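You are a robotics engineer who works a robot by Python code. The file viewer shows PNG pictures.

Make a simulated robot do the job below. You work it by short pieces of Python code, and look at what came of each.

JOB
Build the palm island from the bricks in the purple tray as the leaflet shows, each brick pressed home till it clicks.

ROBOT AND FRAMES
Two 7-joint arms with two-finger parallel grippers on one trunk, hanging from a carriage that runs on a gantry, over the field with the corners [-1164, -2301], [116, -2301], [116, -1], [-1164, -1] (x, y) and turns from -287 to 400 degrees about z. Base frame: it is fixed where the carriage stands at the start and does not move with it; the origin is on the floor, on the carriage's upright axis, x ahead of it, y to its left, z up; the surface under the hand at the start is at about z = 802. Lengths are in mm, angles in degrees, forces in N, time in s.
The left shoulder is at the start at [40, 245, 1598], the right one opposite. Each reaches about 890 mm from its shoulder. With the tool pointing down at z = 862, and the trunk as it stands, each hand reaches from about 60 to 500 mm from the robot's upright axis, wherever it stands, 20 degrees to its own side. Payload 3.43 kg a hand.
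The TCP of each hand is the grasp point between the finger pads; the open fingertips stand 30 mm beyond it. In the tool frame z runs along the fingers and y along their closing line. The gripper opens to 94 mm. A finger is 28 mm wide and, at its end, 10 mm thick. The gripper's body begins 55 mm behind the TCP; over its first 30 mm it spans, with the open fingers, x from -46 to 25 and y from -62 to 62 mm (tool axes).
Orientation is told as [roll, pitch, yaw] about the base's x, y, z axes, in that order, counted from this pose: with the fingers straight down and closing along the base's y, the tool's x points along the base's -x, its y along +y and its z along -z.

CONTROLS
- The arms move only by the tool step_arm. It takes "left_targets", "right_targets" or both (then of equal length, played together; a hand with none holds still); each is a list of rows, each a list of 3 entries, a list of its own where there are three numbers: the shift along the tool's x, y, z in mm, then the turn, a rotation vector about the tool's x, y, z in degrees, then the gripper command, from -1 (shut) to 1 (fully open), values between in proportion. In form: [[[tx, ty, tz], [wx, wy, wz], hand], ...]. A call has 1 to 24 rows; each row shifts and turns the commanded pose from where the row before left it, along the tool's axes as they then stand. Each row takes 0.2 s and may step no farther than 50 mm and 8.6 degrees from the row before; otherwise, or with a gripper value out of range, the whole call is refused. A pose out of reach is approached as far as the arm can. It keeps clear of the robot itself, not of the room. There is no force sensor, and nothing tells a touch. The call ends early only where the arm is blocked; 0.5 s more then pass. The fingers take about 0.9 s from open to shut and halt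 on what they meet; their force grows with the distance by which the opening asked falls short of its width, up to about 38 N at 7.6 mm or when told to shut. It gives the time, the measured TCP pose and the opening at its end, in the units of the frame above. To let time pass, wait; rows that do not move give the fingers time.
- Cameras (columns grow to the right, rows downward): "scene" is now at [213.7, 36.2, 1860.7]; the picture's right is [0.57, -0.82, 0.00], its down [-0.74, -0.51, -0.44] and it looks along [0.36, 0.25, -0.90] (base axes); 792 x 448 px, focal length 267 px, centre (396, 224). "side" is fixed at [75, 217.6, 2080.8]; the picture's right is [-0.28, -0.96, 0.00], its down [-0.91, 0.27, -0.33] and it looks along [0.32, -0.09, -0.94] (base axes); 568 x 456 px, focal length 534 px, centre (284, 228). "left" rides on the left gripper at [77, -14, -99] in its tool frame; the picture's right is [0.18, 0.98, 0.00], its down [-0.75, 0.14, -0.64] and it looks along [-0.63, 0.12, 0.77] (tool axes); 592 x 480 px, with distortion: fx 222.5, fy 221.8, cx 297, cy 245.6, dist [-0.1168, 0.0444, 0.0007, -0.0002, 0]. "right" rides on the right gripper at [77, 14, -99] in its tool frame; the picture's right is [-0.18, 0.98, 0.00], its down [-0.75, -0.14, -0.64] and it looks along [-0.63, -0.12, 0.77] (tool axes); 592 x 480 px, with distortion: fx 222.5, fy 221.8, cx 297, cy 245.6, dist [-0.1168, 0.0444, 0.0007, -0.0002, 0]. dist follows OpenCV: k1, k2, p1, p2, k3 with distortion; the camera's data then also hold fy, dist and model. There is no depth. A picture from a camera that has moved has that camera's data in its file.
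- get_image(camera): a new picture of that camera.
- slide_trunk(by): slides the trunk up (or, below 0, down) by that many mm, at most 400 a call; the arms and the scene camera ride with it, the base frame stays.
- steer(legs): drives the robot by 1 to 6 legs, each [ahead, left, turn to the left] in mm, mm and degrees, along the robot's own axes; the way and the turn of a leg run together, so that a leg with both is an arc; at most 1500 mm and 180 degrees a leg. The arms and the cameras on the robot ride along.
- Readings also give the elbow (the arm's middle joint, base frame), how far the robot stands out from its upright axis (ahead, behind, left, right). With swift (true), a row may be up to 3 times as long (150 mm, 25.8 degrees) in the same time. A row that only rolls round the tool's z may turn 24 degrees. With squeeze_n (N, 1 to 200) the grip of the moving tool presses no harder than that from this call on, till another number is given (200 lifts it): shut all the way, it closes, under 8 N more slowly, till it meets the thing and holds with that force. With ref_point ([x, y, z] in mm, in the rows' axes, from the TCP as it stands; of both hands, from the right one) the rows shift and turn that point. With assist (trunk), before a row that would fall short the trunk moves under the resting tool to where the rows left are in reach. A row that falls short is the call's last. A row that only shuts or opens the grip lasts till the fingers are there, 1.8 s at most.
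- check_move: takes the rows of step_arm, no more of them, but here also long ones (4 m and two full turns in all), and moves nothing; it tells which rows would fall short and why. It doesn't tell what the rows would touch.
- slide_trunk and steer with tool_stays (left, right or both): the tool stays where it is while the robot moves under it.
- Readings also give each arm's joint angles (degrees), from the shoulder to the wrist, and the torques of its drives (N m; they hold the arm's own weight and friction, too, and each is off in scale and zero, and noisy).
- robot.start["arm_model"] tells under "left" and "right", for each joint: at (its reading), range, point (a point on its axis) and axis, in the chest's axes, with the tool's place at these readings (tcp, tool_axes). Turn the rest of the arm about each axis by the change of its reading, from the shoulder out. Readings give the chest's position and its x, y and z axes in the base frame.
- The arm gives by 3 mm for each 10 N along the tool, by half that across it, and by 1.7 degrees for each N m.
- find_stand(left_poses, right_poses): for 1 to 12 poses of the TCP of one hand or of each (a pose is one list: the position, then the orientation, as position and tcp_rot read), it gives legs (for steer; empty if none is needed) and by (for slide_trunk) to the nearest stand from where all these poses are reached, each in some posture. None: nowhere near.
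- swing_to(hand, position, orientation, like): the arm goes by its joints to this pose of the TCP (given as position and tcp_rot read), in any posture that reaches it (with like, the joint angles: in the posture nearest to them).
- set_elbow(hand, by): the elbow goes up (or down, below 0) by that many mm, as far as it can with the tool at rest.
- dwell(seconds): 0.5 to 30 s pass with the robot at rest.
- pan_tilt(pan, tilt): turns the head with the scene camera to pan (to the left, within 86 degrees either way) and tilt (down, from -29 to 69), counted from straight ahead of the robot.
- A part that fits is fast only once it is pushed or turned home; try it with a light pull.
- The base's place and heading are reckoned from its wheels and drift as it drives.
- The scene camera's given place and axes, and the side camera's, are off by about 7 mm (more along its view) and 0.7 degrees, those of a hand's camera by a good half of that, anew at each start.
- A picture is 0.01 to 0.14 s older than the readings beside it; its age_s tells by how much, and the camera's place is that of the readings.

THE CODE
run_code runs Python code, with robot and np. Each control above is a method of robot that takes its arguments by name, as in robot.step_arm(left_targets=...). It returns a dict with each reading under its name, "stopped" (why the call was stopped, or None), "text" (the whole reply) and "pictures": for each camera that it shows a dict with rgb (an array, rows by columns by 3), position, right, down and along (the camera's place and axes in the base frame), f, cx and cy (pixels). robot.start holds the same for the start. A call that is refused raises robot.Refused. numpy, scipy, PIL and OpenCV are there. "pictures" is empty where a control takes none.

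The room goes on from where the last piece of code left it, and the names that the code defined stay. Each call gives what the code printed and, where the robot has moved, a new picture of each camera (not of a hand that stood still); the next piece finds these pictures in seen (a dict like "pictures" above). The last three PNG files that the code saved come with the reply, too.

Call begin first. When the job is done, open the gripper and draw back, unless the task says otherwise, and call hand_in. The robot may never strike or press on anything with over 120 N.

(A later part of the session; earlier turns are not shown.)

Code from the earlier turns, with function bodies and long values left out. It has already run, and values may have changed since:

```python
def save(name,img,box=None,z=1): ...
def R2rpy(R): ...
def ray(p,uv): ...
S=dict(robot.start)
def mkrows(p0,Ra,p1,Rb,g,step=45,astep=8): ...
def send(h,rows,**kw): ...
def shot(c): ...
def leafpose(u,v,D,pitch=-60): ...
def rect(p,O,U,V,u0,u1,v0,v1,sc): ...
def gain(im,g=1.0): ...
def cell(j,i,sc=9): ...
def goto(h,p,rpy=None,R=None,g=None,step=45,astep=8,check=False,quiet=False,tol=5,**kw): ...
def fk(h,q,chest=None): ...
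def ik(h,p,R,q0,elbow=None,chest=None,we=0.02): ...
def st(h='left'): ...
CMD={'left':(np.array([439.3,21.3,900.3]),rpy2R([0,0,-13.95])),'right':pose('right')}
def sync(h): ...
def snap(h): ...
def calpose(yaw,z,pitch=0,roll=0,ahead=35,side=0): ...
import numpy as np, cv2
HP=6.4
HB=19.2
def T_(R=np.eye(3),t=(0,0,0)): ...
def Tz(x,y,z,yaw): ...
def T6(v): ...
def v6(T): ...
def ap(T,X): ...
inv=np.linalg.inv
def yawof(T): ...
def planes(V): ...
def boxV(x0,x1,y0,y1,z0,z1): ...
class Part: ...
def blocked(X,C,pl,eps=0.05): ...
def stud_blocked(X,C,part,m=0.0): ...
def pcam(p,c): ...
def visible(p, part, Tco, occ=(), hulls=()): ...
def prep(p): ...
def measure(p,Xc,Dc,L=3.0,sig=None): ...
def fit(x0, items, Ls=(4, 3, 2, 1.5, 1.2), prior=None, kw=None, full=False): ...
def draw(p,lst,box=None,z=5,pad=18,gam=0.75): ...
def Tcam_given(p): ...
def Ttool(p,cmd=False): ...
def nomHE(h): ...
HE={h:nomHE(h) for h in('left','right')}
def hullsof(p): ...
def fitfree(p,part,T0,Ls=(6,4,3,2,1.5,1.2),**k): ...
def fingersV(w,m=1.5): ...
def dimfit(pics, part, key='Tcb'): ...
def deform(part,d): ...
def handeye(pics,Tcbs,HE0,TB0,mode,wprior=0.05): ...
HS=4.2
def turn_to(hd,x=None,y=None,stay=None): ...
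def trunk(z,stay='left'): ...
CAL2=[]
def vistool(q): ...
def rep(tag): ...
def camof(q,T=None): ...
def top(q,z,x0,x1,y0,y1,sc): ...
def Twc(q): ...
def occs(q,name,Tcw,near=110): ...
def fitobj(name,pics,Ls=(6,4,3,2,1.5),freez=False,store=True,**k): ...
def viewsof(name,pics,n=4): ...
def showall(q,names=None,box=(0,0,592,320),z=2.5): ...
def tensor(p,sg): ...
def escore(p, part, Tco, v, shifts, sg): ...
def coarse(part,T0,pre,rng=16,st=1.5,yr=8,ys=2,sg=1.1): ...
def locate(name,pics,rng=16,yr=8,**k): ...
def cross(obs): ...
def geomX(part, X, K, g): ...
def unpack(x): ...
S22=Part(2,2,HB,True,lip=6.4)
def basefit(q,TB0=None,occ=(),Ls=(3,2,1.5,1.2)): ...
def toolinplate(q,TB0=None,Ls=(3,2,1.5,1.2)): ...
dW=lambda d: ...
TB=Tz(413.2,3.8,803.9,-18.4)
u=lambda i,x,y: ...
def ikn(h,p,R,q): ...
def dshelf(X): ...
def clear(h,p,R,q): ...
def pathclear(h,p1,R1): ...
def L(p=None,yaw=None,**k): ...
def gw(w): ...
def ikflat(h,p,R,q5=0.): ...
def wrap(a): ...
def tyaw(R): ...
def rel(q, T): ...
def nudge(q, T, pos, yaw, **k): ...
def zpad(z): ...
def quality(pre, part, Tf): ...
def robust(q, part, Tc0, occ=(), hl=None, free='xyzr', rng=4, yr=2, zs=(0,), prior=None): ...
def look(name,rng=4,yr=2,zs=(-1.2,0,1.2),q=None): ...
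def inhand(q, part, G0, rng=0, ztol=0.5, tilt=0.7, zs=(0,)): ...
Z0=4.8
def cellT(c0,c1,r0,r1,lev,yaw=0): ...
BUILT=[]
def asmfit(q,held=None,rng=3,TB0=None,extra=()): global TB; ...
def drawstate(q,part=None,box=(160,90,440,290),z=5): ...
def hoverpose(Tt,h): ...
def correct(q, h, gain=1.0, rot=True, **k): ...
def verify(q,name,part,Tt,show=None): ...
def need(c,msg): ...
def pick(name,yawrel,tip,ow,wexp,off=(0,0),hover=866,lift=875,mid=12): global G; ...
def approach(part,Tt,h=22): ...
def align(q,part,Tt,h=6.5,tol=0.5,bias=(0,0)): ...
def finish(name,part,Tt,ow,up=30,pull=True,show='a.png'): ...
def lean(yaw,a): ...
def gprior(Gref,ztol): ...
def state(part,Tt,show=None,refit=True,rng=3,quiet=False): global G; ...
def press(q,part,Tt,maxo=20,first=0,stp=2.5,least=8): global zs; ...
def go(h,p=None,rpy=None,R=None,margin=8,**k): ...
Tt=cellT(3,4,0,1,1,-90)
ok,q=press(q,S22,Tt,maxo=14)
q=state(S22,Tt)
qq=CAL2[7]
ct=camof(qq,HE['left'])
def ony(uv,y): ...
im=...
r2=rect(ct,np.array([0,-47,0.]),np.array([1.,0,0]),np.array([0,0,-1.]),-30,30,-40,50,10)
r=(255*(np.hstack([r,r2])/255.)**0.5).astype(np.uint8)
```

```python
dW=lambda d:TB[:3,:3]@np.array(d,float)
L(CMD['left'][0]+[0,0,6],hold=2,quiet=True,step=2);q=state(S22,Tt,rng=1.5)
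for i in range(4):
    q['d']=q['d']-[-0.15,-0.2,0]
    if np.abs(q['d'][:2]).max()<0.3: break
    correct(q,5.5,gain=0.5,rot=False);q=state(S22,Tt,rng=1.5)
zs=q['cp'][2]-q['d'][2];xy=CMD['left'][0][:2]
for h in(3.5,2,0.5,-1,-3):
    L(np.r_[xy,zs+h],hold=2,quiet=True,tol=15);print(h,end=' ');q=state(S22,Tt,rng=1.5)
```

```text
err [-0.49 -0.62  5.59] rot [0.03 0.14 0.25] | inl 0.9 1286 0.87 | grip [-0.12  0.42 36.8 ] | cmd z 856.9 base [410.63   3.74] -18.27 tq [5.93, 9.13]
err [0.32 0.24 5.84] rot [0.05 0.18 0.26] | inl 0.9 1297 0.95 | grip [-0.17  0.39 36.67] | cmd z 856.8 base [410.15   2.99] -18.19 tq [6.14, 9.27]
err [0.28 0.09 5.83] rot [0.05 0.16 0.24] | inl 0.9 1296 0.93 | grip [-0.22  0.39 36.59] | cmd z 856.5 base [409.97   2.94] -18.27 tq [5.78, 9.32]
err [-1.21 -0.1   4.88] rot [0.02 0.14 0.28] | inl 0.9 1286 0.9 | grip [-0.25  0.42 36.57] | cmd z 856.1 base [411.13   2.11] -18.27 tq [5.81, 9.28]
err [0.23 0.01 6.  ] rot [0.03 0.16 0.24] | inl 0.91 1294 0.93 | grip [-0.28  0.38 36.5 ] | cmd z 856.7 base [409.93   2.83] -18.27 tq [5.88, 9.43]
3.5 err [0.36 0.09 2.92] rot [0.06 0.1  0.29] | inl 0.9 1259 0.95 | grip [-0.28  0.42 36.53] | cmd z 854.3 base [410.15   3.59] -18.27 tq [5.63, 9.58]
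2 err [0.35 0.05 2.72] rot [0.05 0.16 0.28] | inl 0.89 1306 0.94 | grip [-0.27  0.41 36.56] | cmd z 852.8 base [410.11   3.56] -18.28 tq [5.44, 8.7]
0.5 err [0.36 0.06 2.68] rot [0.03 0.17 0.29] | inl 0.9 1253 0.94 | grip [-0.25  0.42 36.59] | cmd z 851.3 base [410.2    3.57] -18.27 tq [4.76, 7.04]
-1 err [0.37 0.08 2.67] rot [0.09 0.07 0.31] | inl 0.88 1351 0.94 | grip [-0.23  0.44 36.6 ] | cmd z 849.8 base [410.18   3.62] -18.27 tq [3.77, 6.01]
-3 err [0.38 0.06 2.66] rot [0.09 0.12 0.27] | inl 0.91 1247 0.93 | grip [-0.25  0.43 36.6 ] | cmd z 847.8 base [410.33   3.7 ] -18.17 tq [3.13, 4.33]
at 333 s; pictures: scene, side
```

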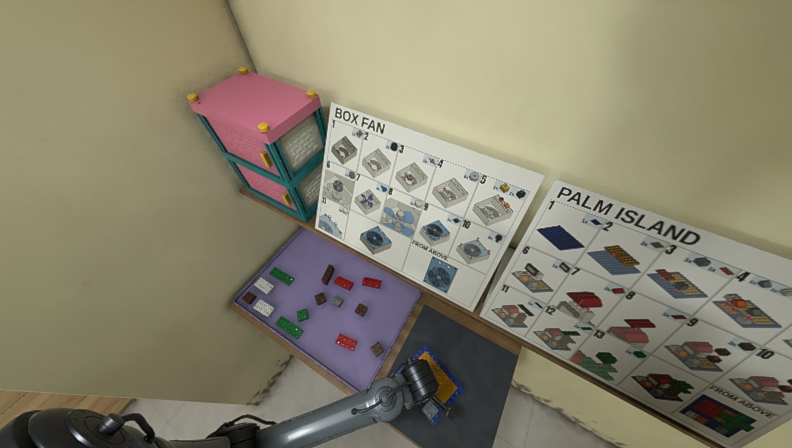

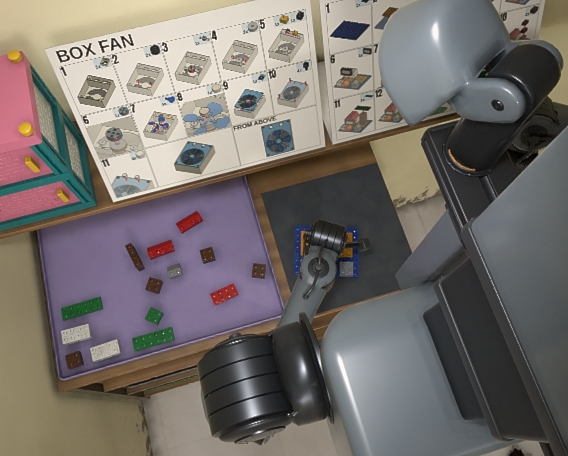

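```python
L(np.r_[xy,zs+2.7],hold=2,quiet=True);q=state(S22,Tt,rng=1.5);E0=q['E'].copy()
L(g=gw(37),quiet=True)
L(CMD['left'][0]+dW([0,-5,0]),hold=2,quiet=True,step=2.5)
q=snap('left');d=verify(q,'os',S22,Tt)
L(g=-1,quiet=True)
q=snap('left');Tcb,info=asmfit(q,None,extra=[(S22,inv(Twc(q))@TB@Tt)])
G=HE['left']@Tcb@E0;G,info=inhand(q,S22,G,rng=1.6,zs=(-1,0,1))
q=state(S22,Tt,'a.png',rng=1.5)
zs=q['cp'][2]-q['d'][2];xy=CMD['left'][0][:2]
for h in(0,-2.5,-5,-7.5):
    L(np.r_[xy,zs+h],hold=2,quiet=True,tol=15);print(h,end=' ');q=state(S22,Tt,rng=1.5)
```

```text
err [ 0.17 -0.49  2.68] rot [0.08 0.07 0.27] | inl 0.9 1238 0.93 | grip [-0.24  0.42 36.6 ] | cmd z 853.5 base [409.41   3.08] -18.24 tq [5.01, 8.16]
verify os err [ 0.11 -0.94  3.73] [-0.1   0.13  0.29] inl 0.9 0.95 0.68
  held: tool in part [ 4.55  0.39 35.67] [  0.07   0.05 179.53] inl 0.94 qual 0.61 w 30.5
err [ 0.2  -0.34  3.01] rot [0.22 0.13 0.22] | inl 0.92 1260 0.95 | grip [ 4.48  0.37 35.55] | cmd z 853.5 base [410.65   2.24] -18.27 tq [5.84, 9.21]
0 err [ 0.25 -0.37  3.03] rot [0.2  0.18 0.22] | inl 0.92 1253 0.93 | grip [ 4.44  0.33 35.46] | cmd z 850.4 base [410.55   2.24] -18.28 tq [4.77, 7.14]
-2.5 err [ 0.26 -0.43  3.1 ] rot [0.23 0.2  0.22] | inl 0.92 1238 0.92 | grip [ 4.37  0.35 35.39] | cmd z 847.9 base [410.63   2.25] -18.28 tq [4.29, 5.24]
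-5 err [ 0.3  -0.47  3.12] rot [0.2  0.22 0.25] | inl 0.91 1254 0.93 | grip [ 4.35  0.37 35.36] | cmd z 845.4 base [410.53   2.28] -18.19 tq [3.4, 2.87]
-7.5 err [ 0.38 -0.46  3.13] rot [0.2  0.23 0.22] | inl 0.91 1238 0.94 | grip [ 4.36  0.31 35.34] | cmd z 842.9 base [410.59   2.2 ] -18.19 tq [2.34, 0.96]
at 339 s; pictures: scene, left, side, a.png
```

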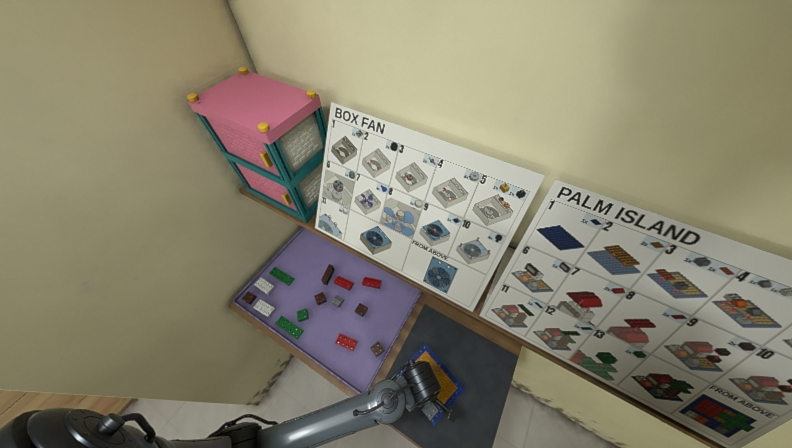

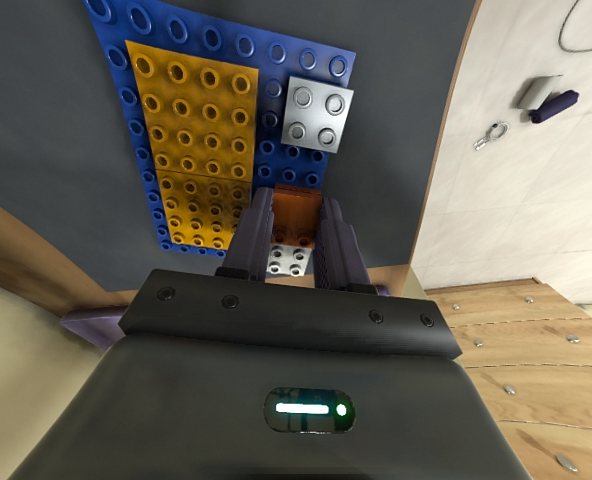

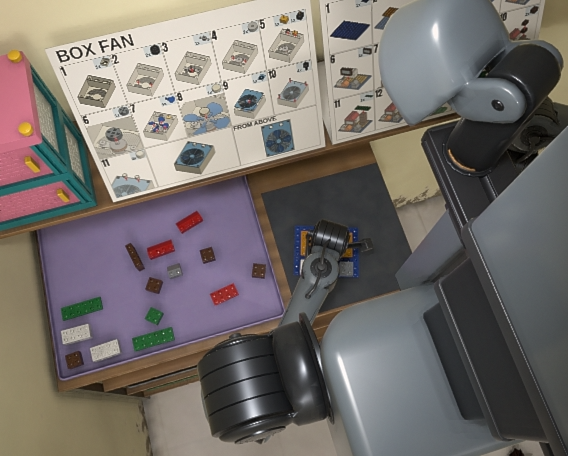

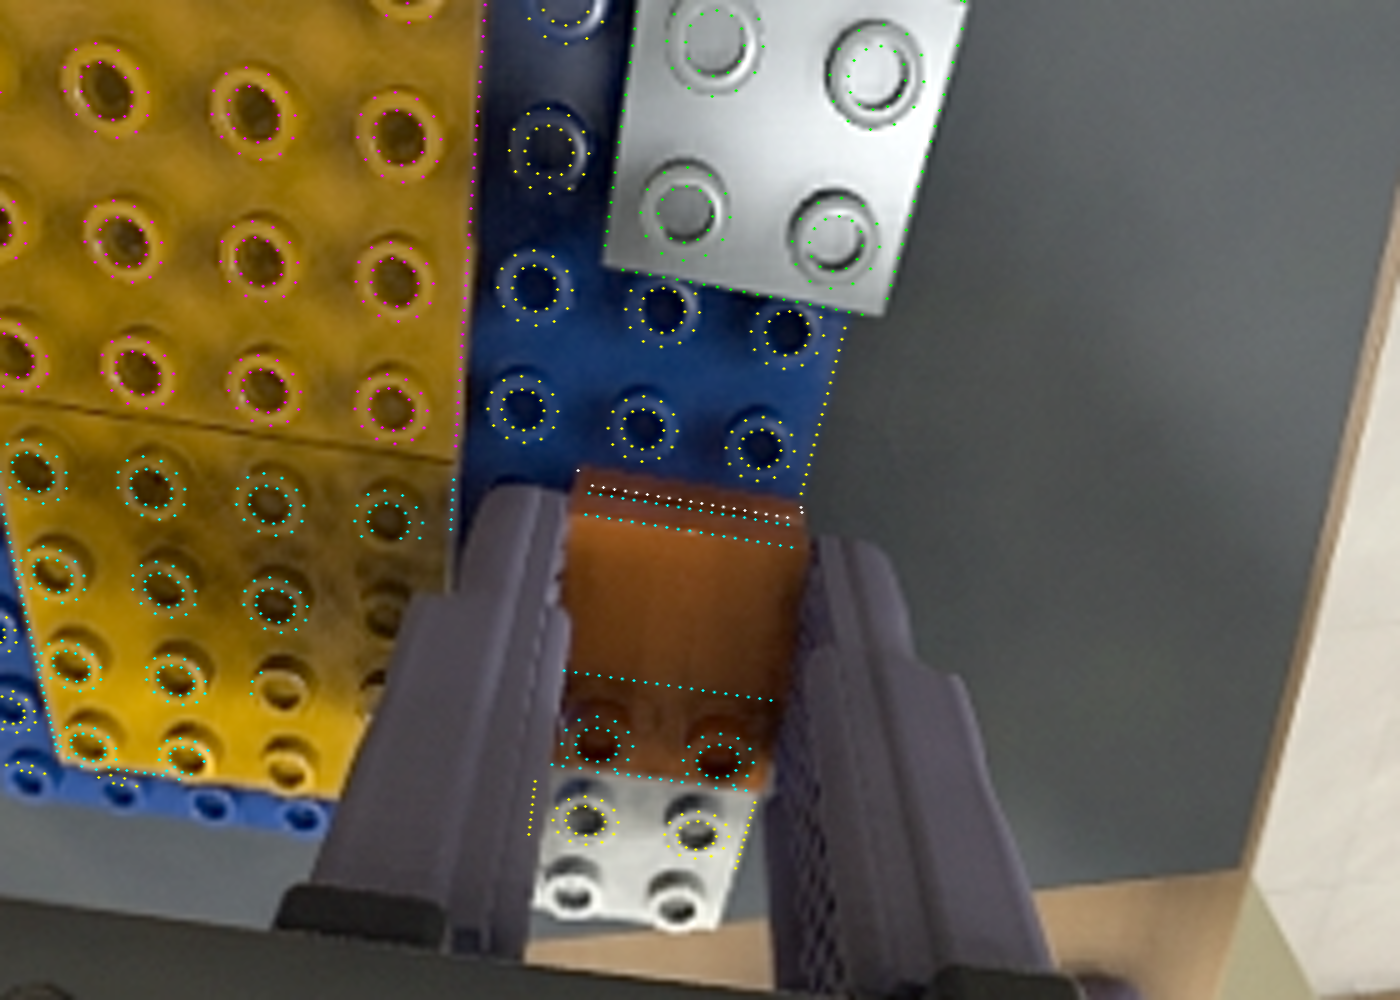

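```python
for h in(-10,-12.5,-15,-17.5,-20):
    L(np.r_[xy,zs+h],hold=3,quiet=True,tol=28);print(h,end=' ');q=state(S22,Tt,rng=1.5)
    if q['d'][2]<1.2 or np.abs(q['rv'][:2]).max()>2.5: break
L(np.r_[xy,zs+q['d'][2]-1],hold=2,quiet=True,tol=10,step=5);q=state(S22,Tt,'a.png',rng=1.5)
```

```text
-10 err [ 0.37 -0.47  3.14] rot [0.21 0.23 0.24] | inl 0.91 1251 0.93 | grip [ 4.36  0.37 35.32] | cmd z 840.4 base [410.64   2.19] -18.22 tq [1.6, -1.37]
-12.5 err [0.34 0.02 2.44] rot [0.31 0.36 0.25] | inl 0.9 1268 0.91 | grip [ 4.86  0.46 35.06] | cmd z 837.9 base [409.9    1.37] -18.27 tq [1.36, -1.9]
-15 err [ 0.45 -0.75  3.54] rot [0.16 0.26 0.21] | inl 0.9 1209 0.93 | grip [ 4.27  0.38 31.48] | cmd z 835.4 base [410.93   2.03] -18.25 tq [1.34, -2.05]
-17.5 err [0.39 0.13 2.12] rot [0.26 0.2  0.14] | inl 0.88 1256 0.9 | grip [ 5.18  0.47 31.14] | cmd z 832.9 base [410.07   2.29] -18.21 tq [0.97, -2.23]
-20 err [ 0.51 -0.77  3.51] rot [0.11 0.26 0.16] | inl 0.89 1167 0.95 | grip [ 4.44  0.33 27.23] | cmd z 830.4 base [411.16   2.79] -18.23 tq [1.22, -2.26]
err [-1.14 -0.61 11.9 ] rot [0.2  0.19 0.19] | inl 0.89 1281 0.93 | grip [ 4.37  0.28 27.14] | cmd z 852.9 base [411.09   2.59] -18.28 tq [6.11, 9.09]
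at 345 s; pictures: scene, side, a.png
```

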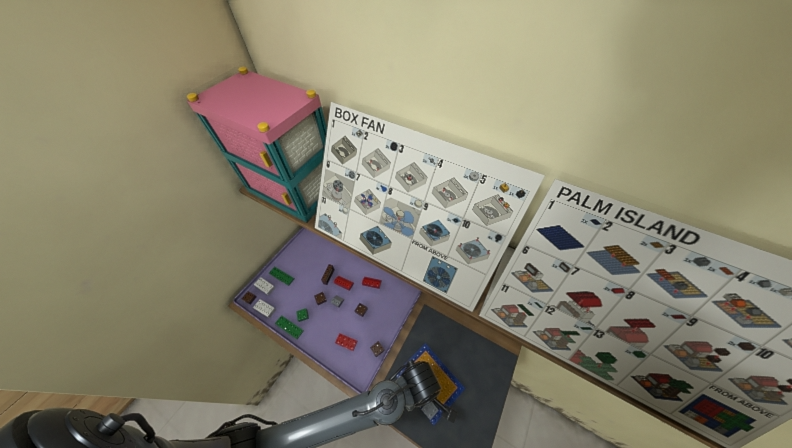

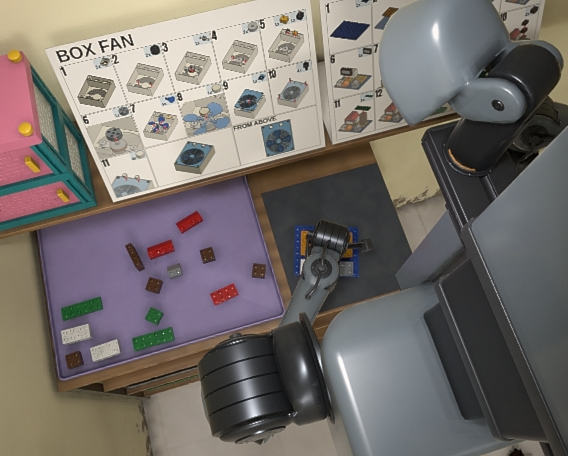

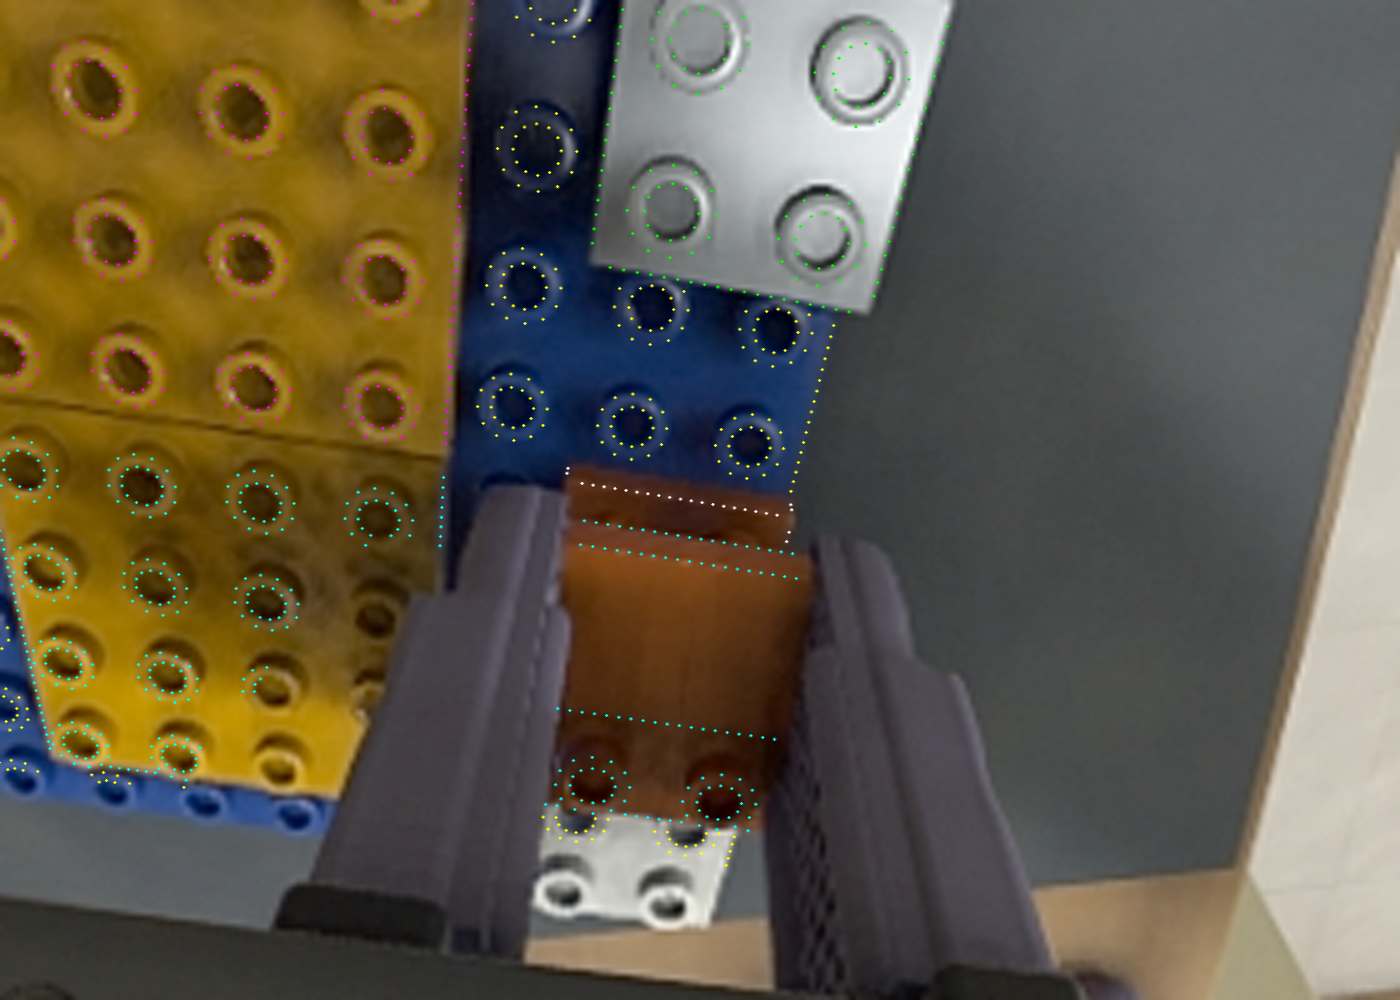

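```python
q=state(S22,Tt,rng=1.5)
q=align(q,S22,Tt,bias=(0,-0.3),tol=0.6)
zs=q['cp'][2]-q['d'][2];xy=CMD['left'][0][:2]
L(np.r_[xy,zs+2.2],hold=2,quiet=True,step=2);q=state(S22,Tt,rng=1.5)
L(g=gw(37),quiet=True);L(np.r_[xy,zs+55],step=10,hold=1,quiet=True)
L(g=gw(60),quiet=True)
c=ap(TB,[-48,22,0])
INS=[]
go('left',[c[0]+5,c[1],900],R=lean(-18.3,0),quiet=True)
for R,dp in[(lean(-18.3,30),[25,0,0]),(lean(-18.3,45),[35,-10,0])]:
    go('left',np.r_[c[:2],895]+dW(dp),R=R,hold=2,quiet=True);q=snap('left');INS.append(q);verify(q,'os',S22,Tt);print(q['q'])
save('a.png',(255*(INS[0]['rgb'][0:200,160:440]/255.)**0.7).astype(np.uint8),None,5);save('b.png',(255*(INS[1]['rgb'][0:200,160:440]/255.)**0.7).astype(np.uint8),None,5)
```

```text
err [-1.12 -0.65 11.92] rot [0.18 0.18 0.19] | inl 0.9 1243 0.92 | grip [ 4.34  0.27 27.08] | cmd z 852.9 base [411.08   2.59] -18.27 tq [6.11, 9.09]
err [-0.33  0.04  9.24] rot [0.2  0.15 0.22] | inl 0.89 1230 0.92 | grip [ 4.27  0.32 26.98] | cmd z 850.5 base [411.26   2.57] -18.27 tq [5.76, 9.63]
err [-0.09 -0.09  7.21] rot [0.23 0.18 0.19] | inl 0.89 1248 0.94 | grip [ 4.24  0.31 26.9 ] | cmd z 847.8 base [412.55   2.61] -18.28 tq [5.45, 9.58]
err [-0.02  0.12  3.22] rot [0.12 0.17 0.15] | inl 0.89 1171 0.94 | grip [ 4.23  0.29 26.88] | cmd z 842.8 base [411.13   2.26] -18.23 tq [5.39, 7.84]
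verify os err [ 0.95 -0.31  2.62] [-0.54  0.17  0.15] inl 0.89 0.95 0.73
[20.6, 32.0, -84.1, 108.9, 10.1, -67.2, 58.8]
verify os err [ 0.66 -0.23  3.08] [-0.49  0.15  0.06] inl 0.9 0.94 0.74
[33.8, 27.1, -112.3, 103.4, 48.8, -59.0, 48.5]
at 356 s; pictures: scene, left, side, a.png, b.png
```

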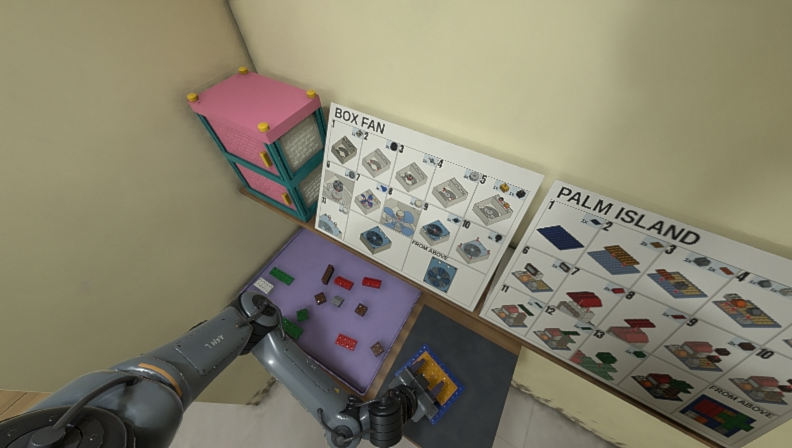

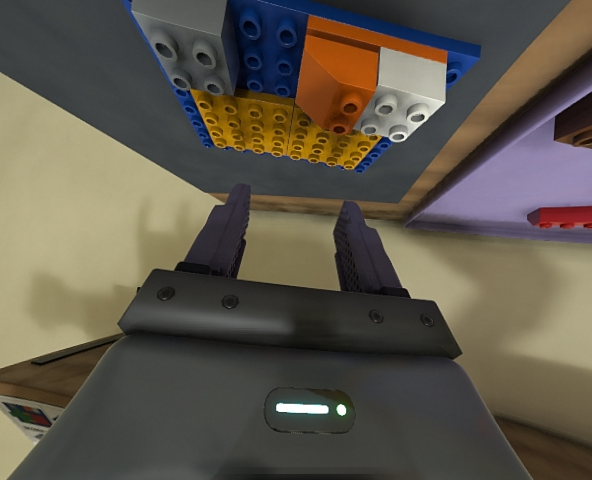

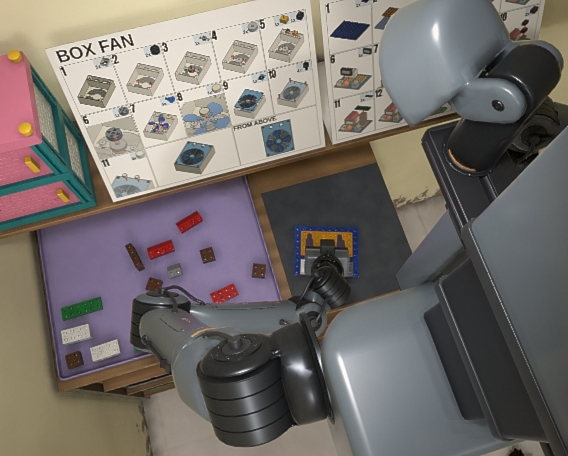

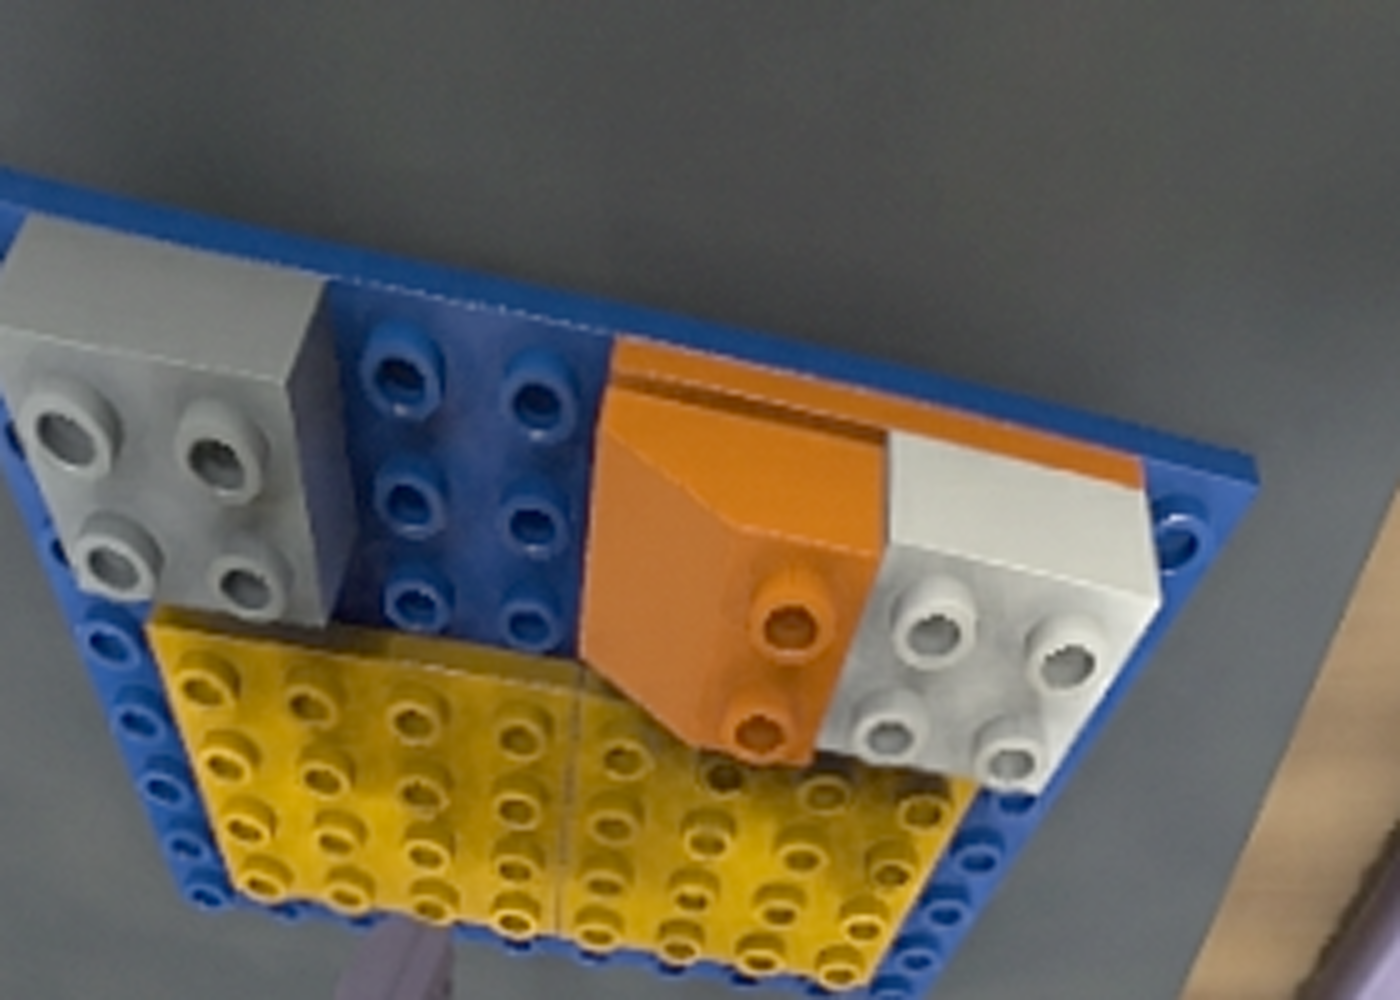

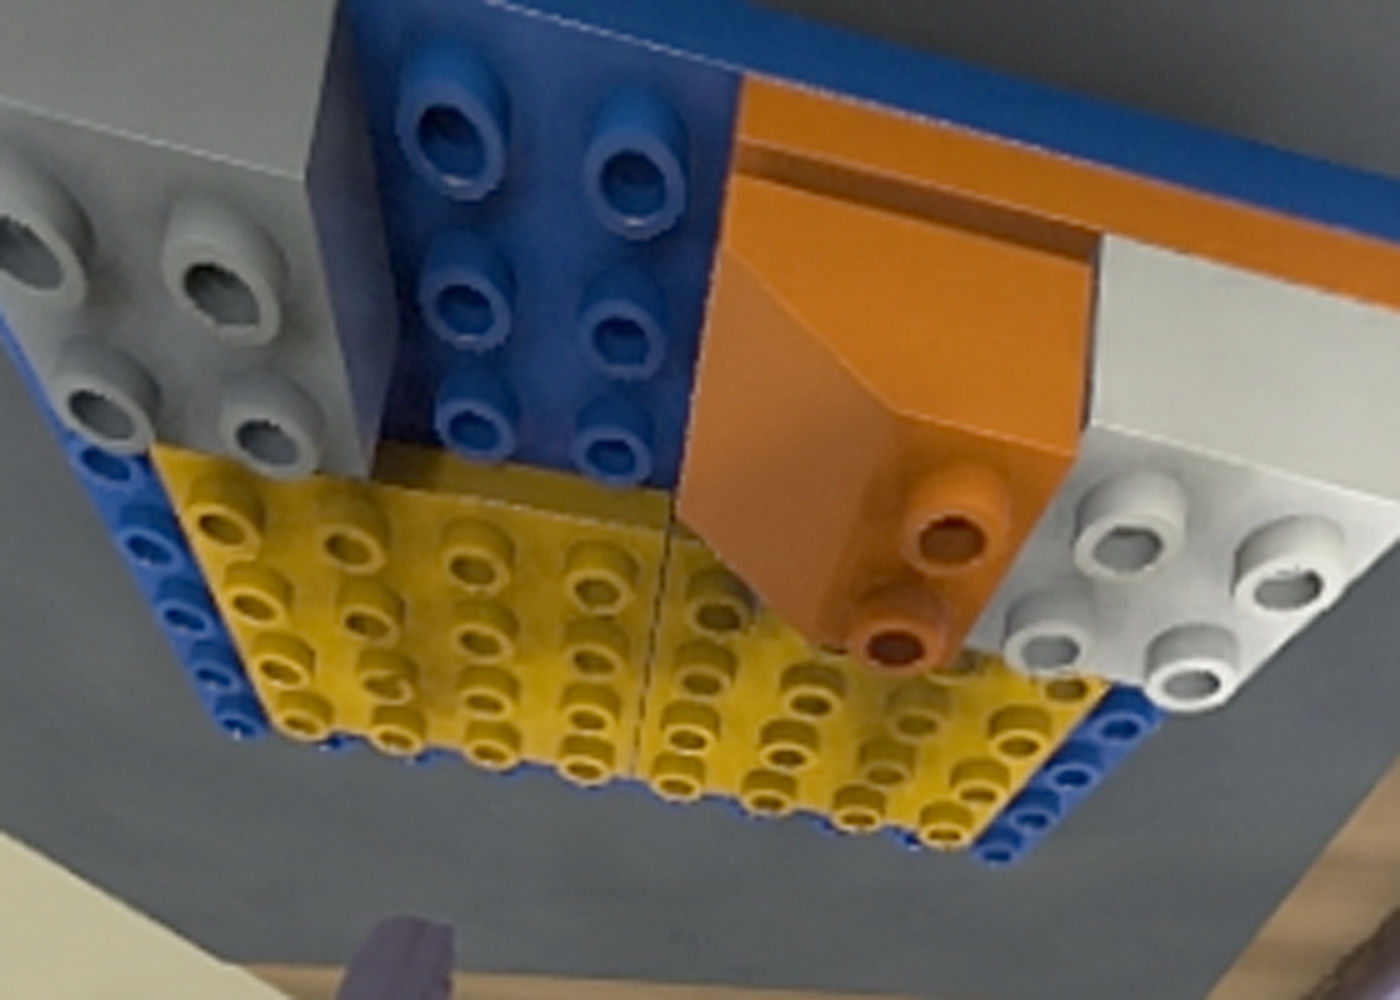

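```python
go('left',np.r_[c[:2],895]+dW([25,0,0]),R=lean(-18.3,30),quiet=True)
go('left',[c[0]+5,c[1],890],R=lean(-18.3,0),quiet=True);print(S['left_joint angles'],S['left_elbow'])
L(g=-1,quiet=True);print(S['left_gripper_width'])
def toolat(pos,yaw,part=None,Tt=None,extra=(),tag=''):
    q=snap('left');Tcb,info=asmfit(q,None,extra=[(p,inv(Twc(q))@TB@T) for p,T in extra]);E=inv(Tcb)@inv(HE['left'])
    q['tp']=E[:3,3];q['ty']=tyaw(E[:3,:3]);print(tag,'tool in plate',E[:3,3],R2rpy(E[:3,:3]),info['inl'],info['n'],'cmd z %.1f'%q['cp'][2],S['left_joint torques'][:4:3]);return q
ztop=Z0+HP+HB+HS+30
tg=np.array([-48,21.5,ztop])
L(ap(TB,tg+[0,0,15]),yawof(TB),hold=2,quiet=True);q=toolat(0,0,extra=[(S22,Tt)])
L(q['cp']+dW(tg+[0,0,7]-q['tp']),hold=2,quiet=True);q=toolat(0,0,extra=[(S22,Tt)])
save('a.png',drawstate(q));print(ztop,q['q'])
```

```text
[-8.0, 1.0, -27.0, 101.0, -38.2, -94.4, 46.8] [89.0, 236.8, 1088.2]
0.2
 tool in plate [-48.25  20.84  80.26] [ 0.05  0.04 -0.05] 0.93 753 cmd z 883.5 [5.63, 9.27]
 tool in plate [-47.48  21.19  71.39] [ 0.01  0.1  -0.05] 0.92 750 cmd z 874.8 [5.77, 9.33]
64.6 [-7.2, 2.9, -29.1, 98.8, -37.2, -91.7, 48.2]
at 361 s; pictures: scene, left, side, a.png
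```

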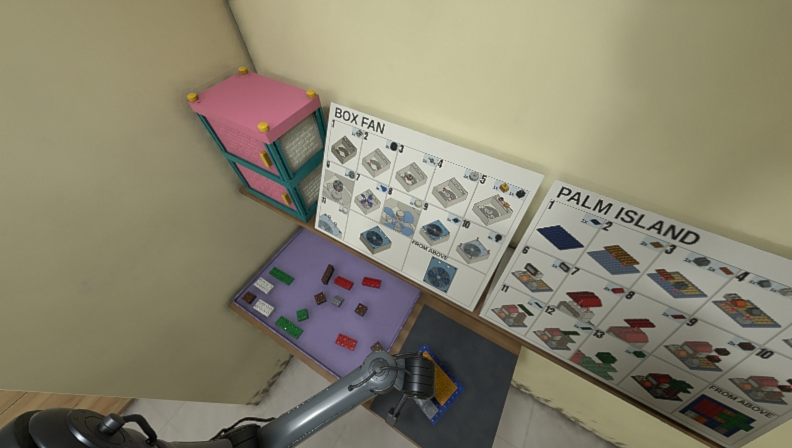

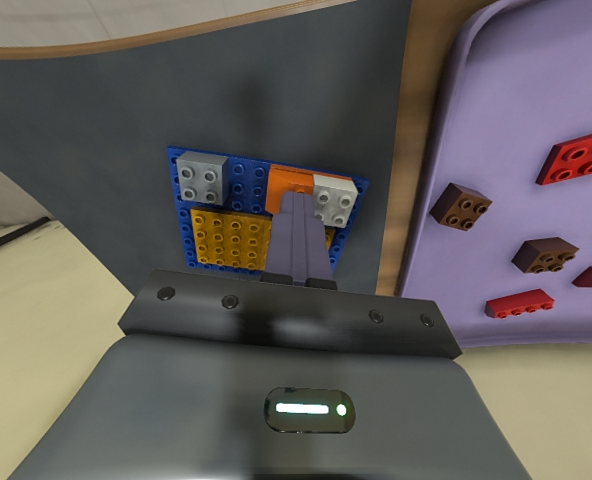

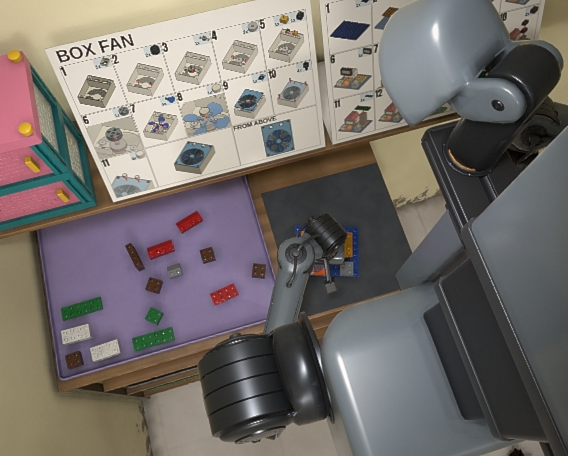

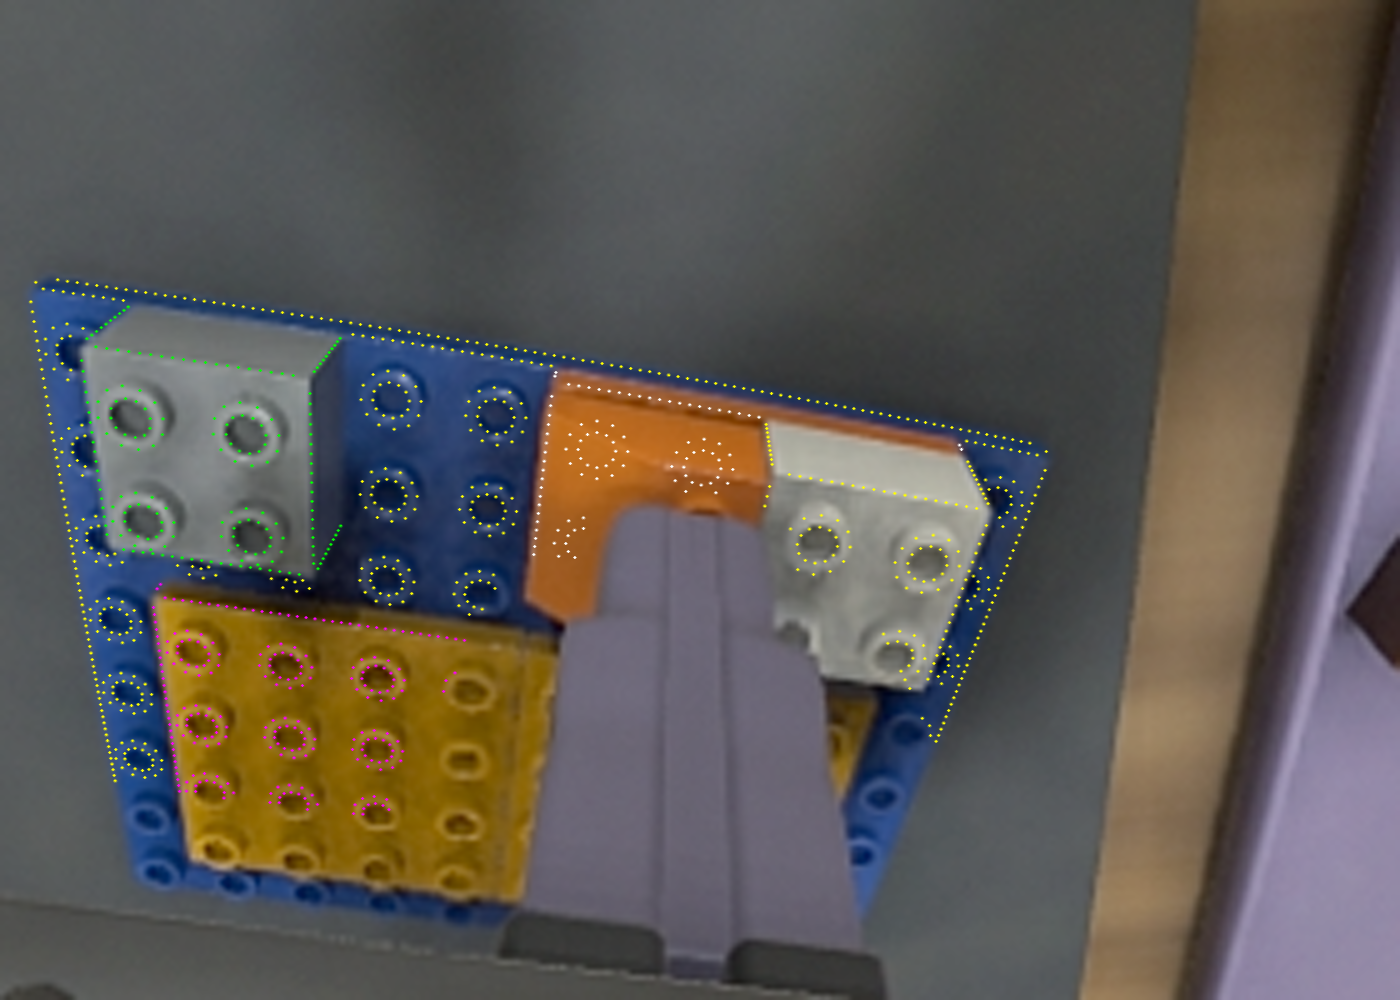

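```python
zs=q['cp'][2]-(q['tp'][2]-ztop);xy=CMD['left'][0][:2]
for h in(3,1.5,0,-2.5,-5,-8,-11,-14,-17,-20):
    L(np.r_[xy,zs+h],hold=3,quiet=True,tol=30,step=2);q=toolat(0,0,extra=[(S22,Tt)],tag=h)
    if q['tp'][2]-ztop<0.7: break
save('a.png',(255*(q['rgb'][130:260,220:380]/255.)**0.7).astype(np.uint8),None,7)
L(np.r_[xy,zs+8],hold=2,quiet=True,step=5,tol=10)
```

```text
3 tool in plate [-48.07  21.65  67.97] [ 0.03 -0.03 -0.08] 0.92 721 cmd z 871.1 [5.53, 8.77]
1.5 tool in plate [-47.98  21.59  67.67] [ 0.15 -0.02 -0.03] 0.94 692 cmd z 869.6 [5.12, 7.26]
0 tool in plate [-47.95  22.07  67.21] [ 0.12  0.03 -0.03] 0.92 720 cmd z 868.1 [4.82, 6.86]
-2.5 tool in plate [-47.62  21.92  64.84] [ 0.21  0.26 -0.07] 0.93 704 cmd z 865.6 [4.62, 6.33]
at 366 s; pictures: scene, side, a.png
```

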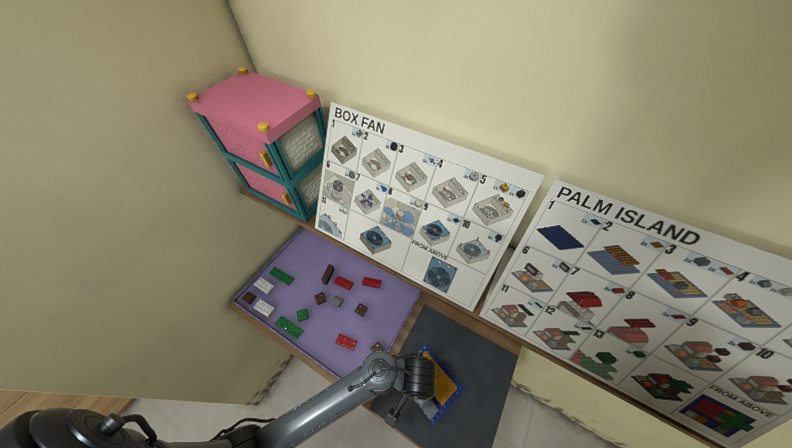

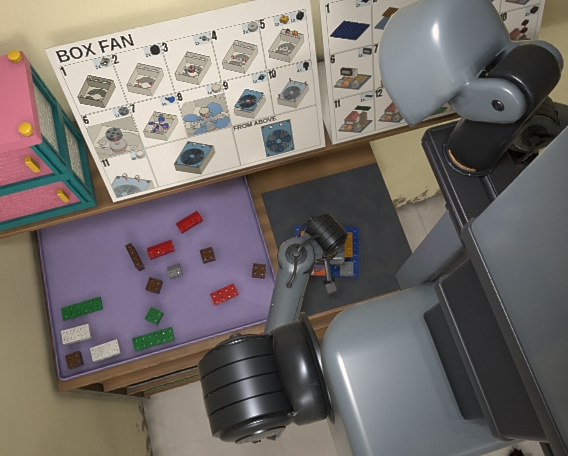

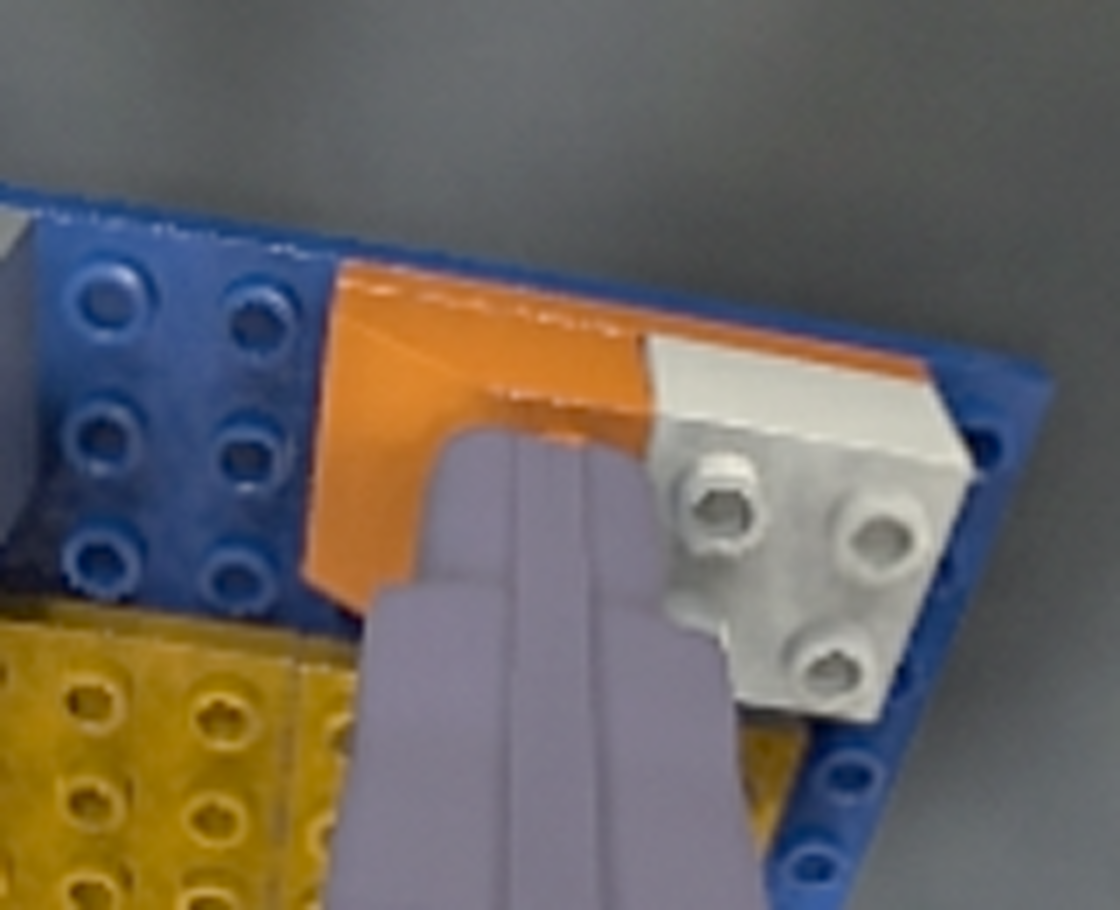

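```python
for h in(0,-5,-9):
    L(np.r_[xy,zs+h],hold=3,quiet=True,tol=30,step=3);q=toolat(0,0,extra=[(S22,Tt)],tag=h)
L(np.r_[xy,zs+22],hold=1,quiet=True,step=8,tol=10);L(g=gw(70),quiet=True)
q=snap('left');verify(q,'os',S22,Tt);BUILT.append(('os',S22,Tt))
save('a.png',(255*(q['rgb'][100:260,150:400]/255.)**0.7).astype(np.uint8),None,5.5)
```

```text
0 tool in plate [-47.69  20.75  64.86] [ 0.05  0.11 -0.08] 0.93 712 cmd z 868.1 [5.62, 8.39]
-5 tool in plate [-47.76  20.74  64.75] [ 0.1   0.15 -0.08] 0.94 679 cmd z 863.1 [4.52, 4.97]
-9 tool in plate [-47.81  20.33  64.47] [ 0.09  0.05 -0.13] 0.93 683 cmd z 859.1 [3.09, 1.39]
verify os err [-0.92 -0.1   2.  ] [-0.35  0.29  0.21] inl 0.92 0.93 0.66
at 372 s; pictures: scene, left, side, a.png
```

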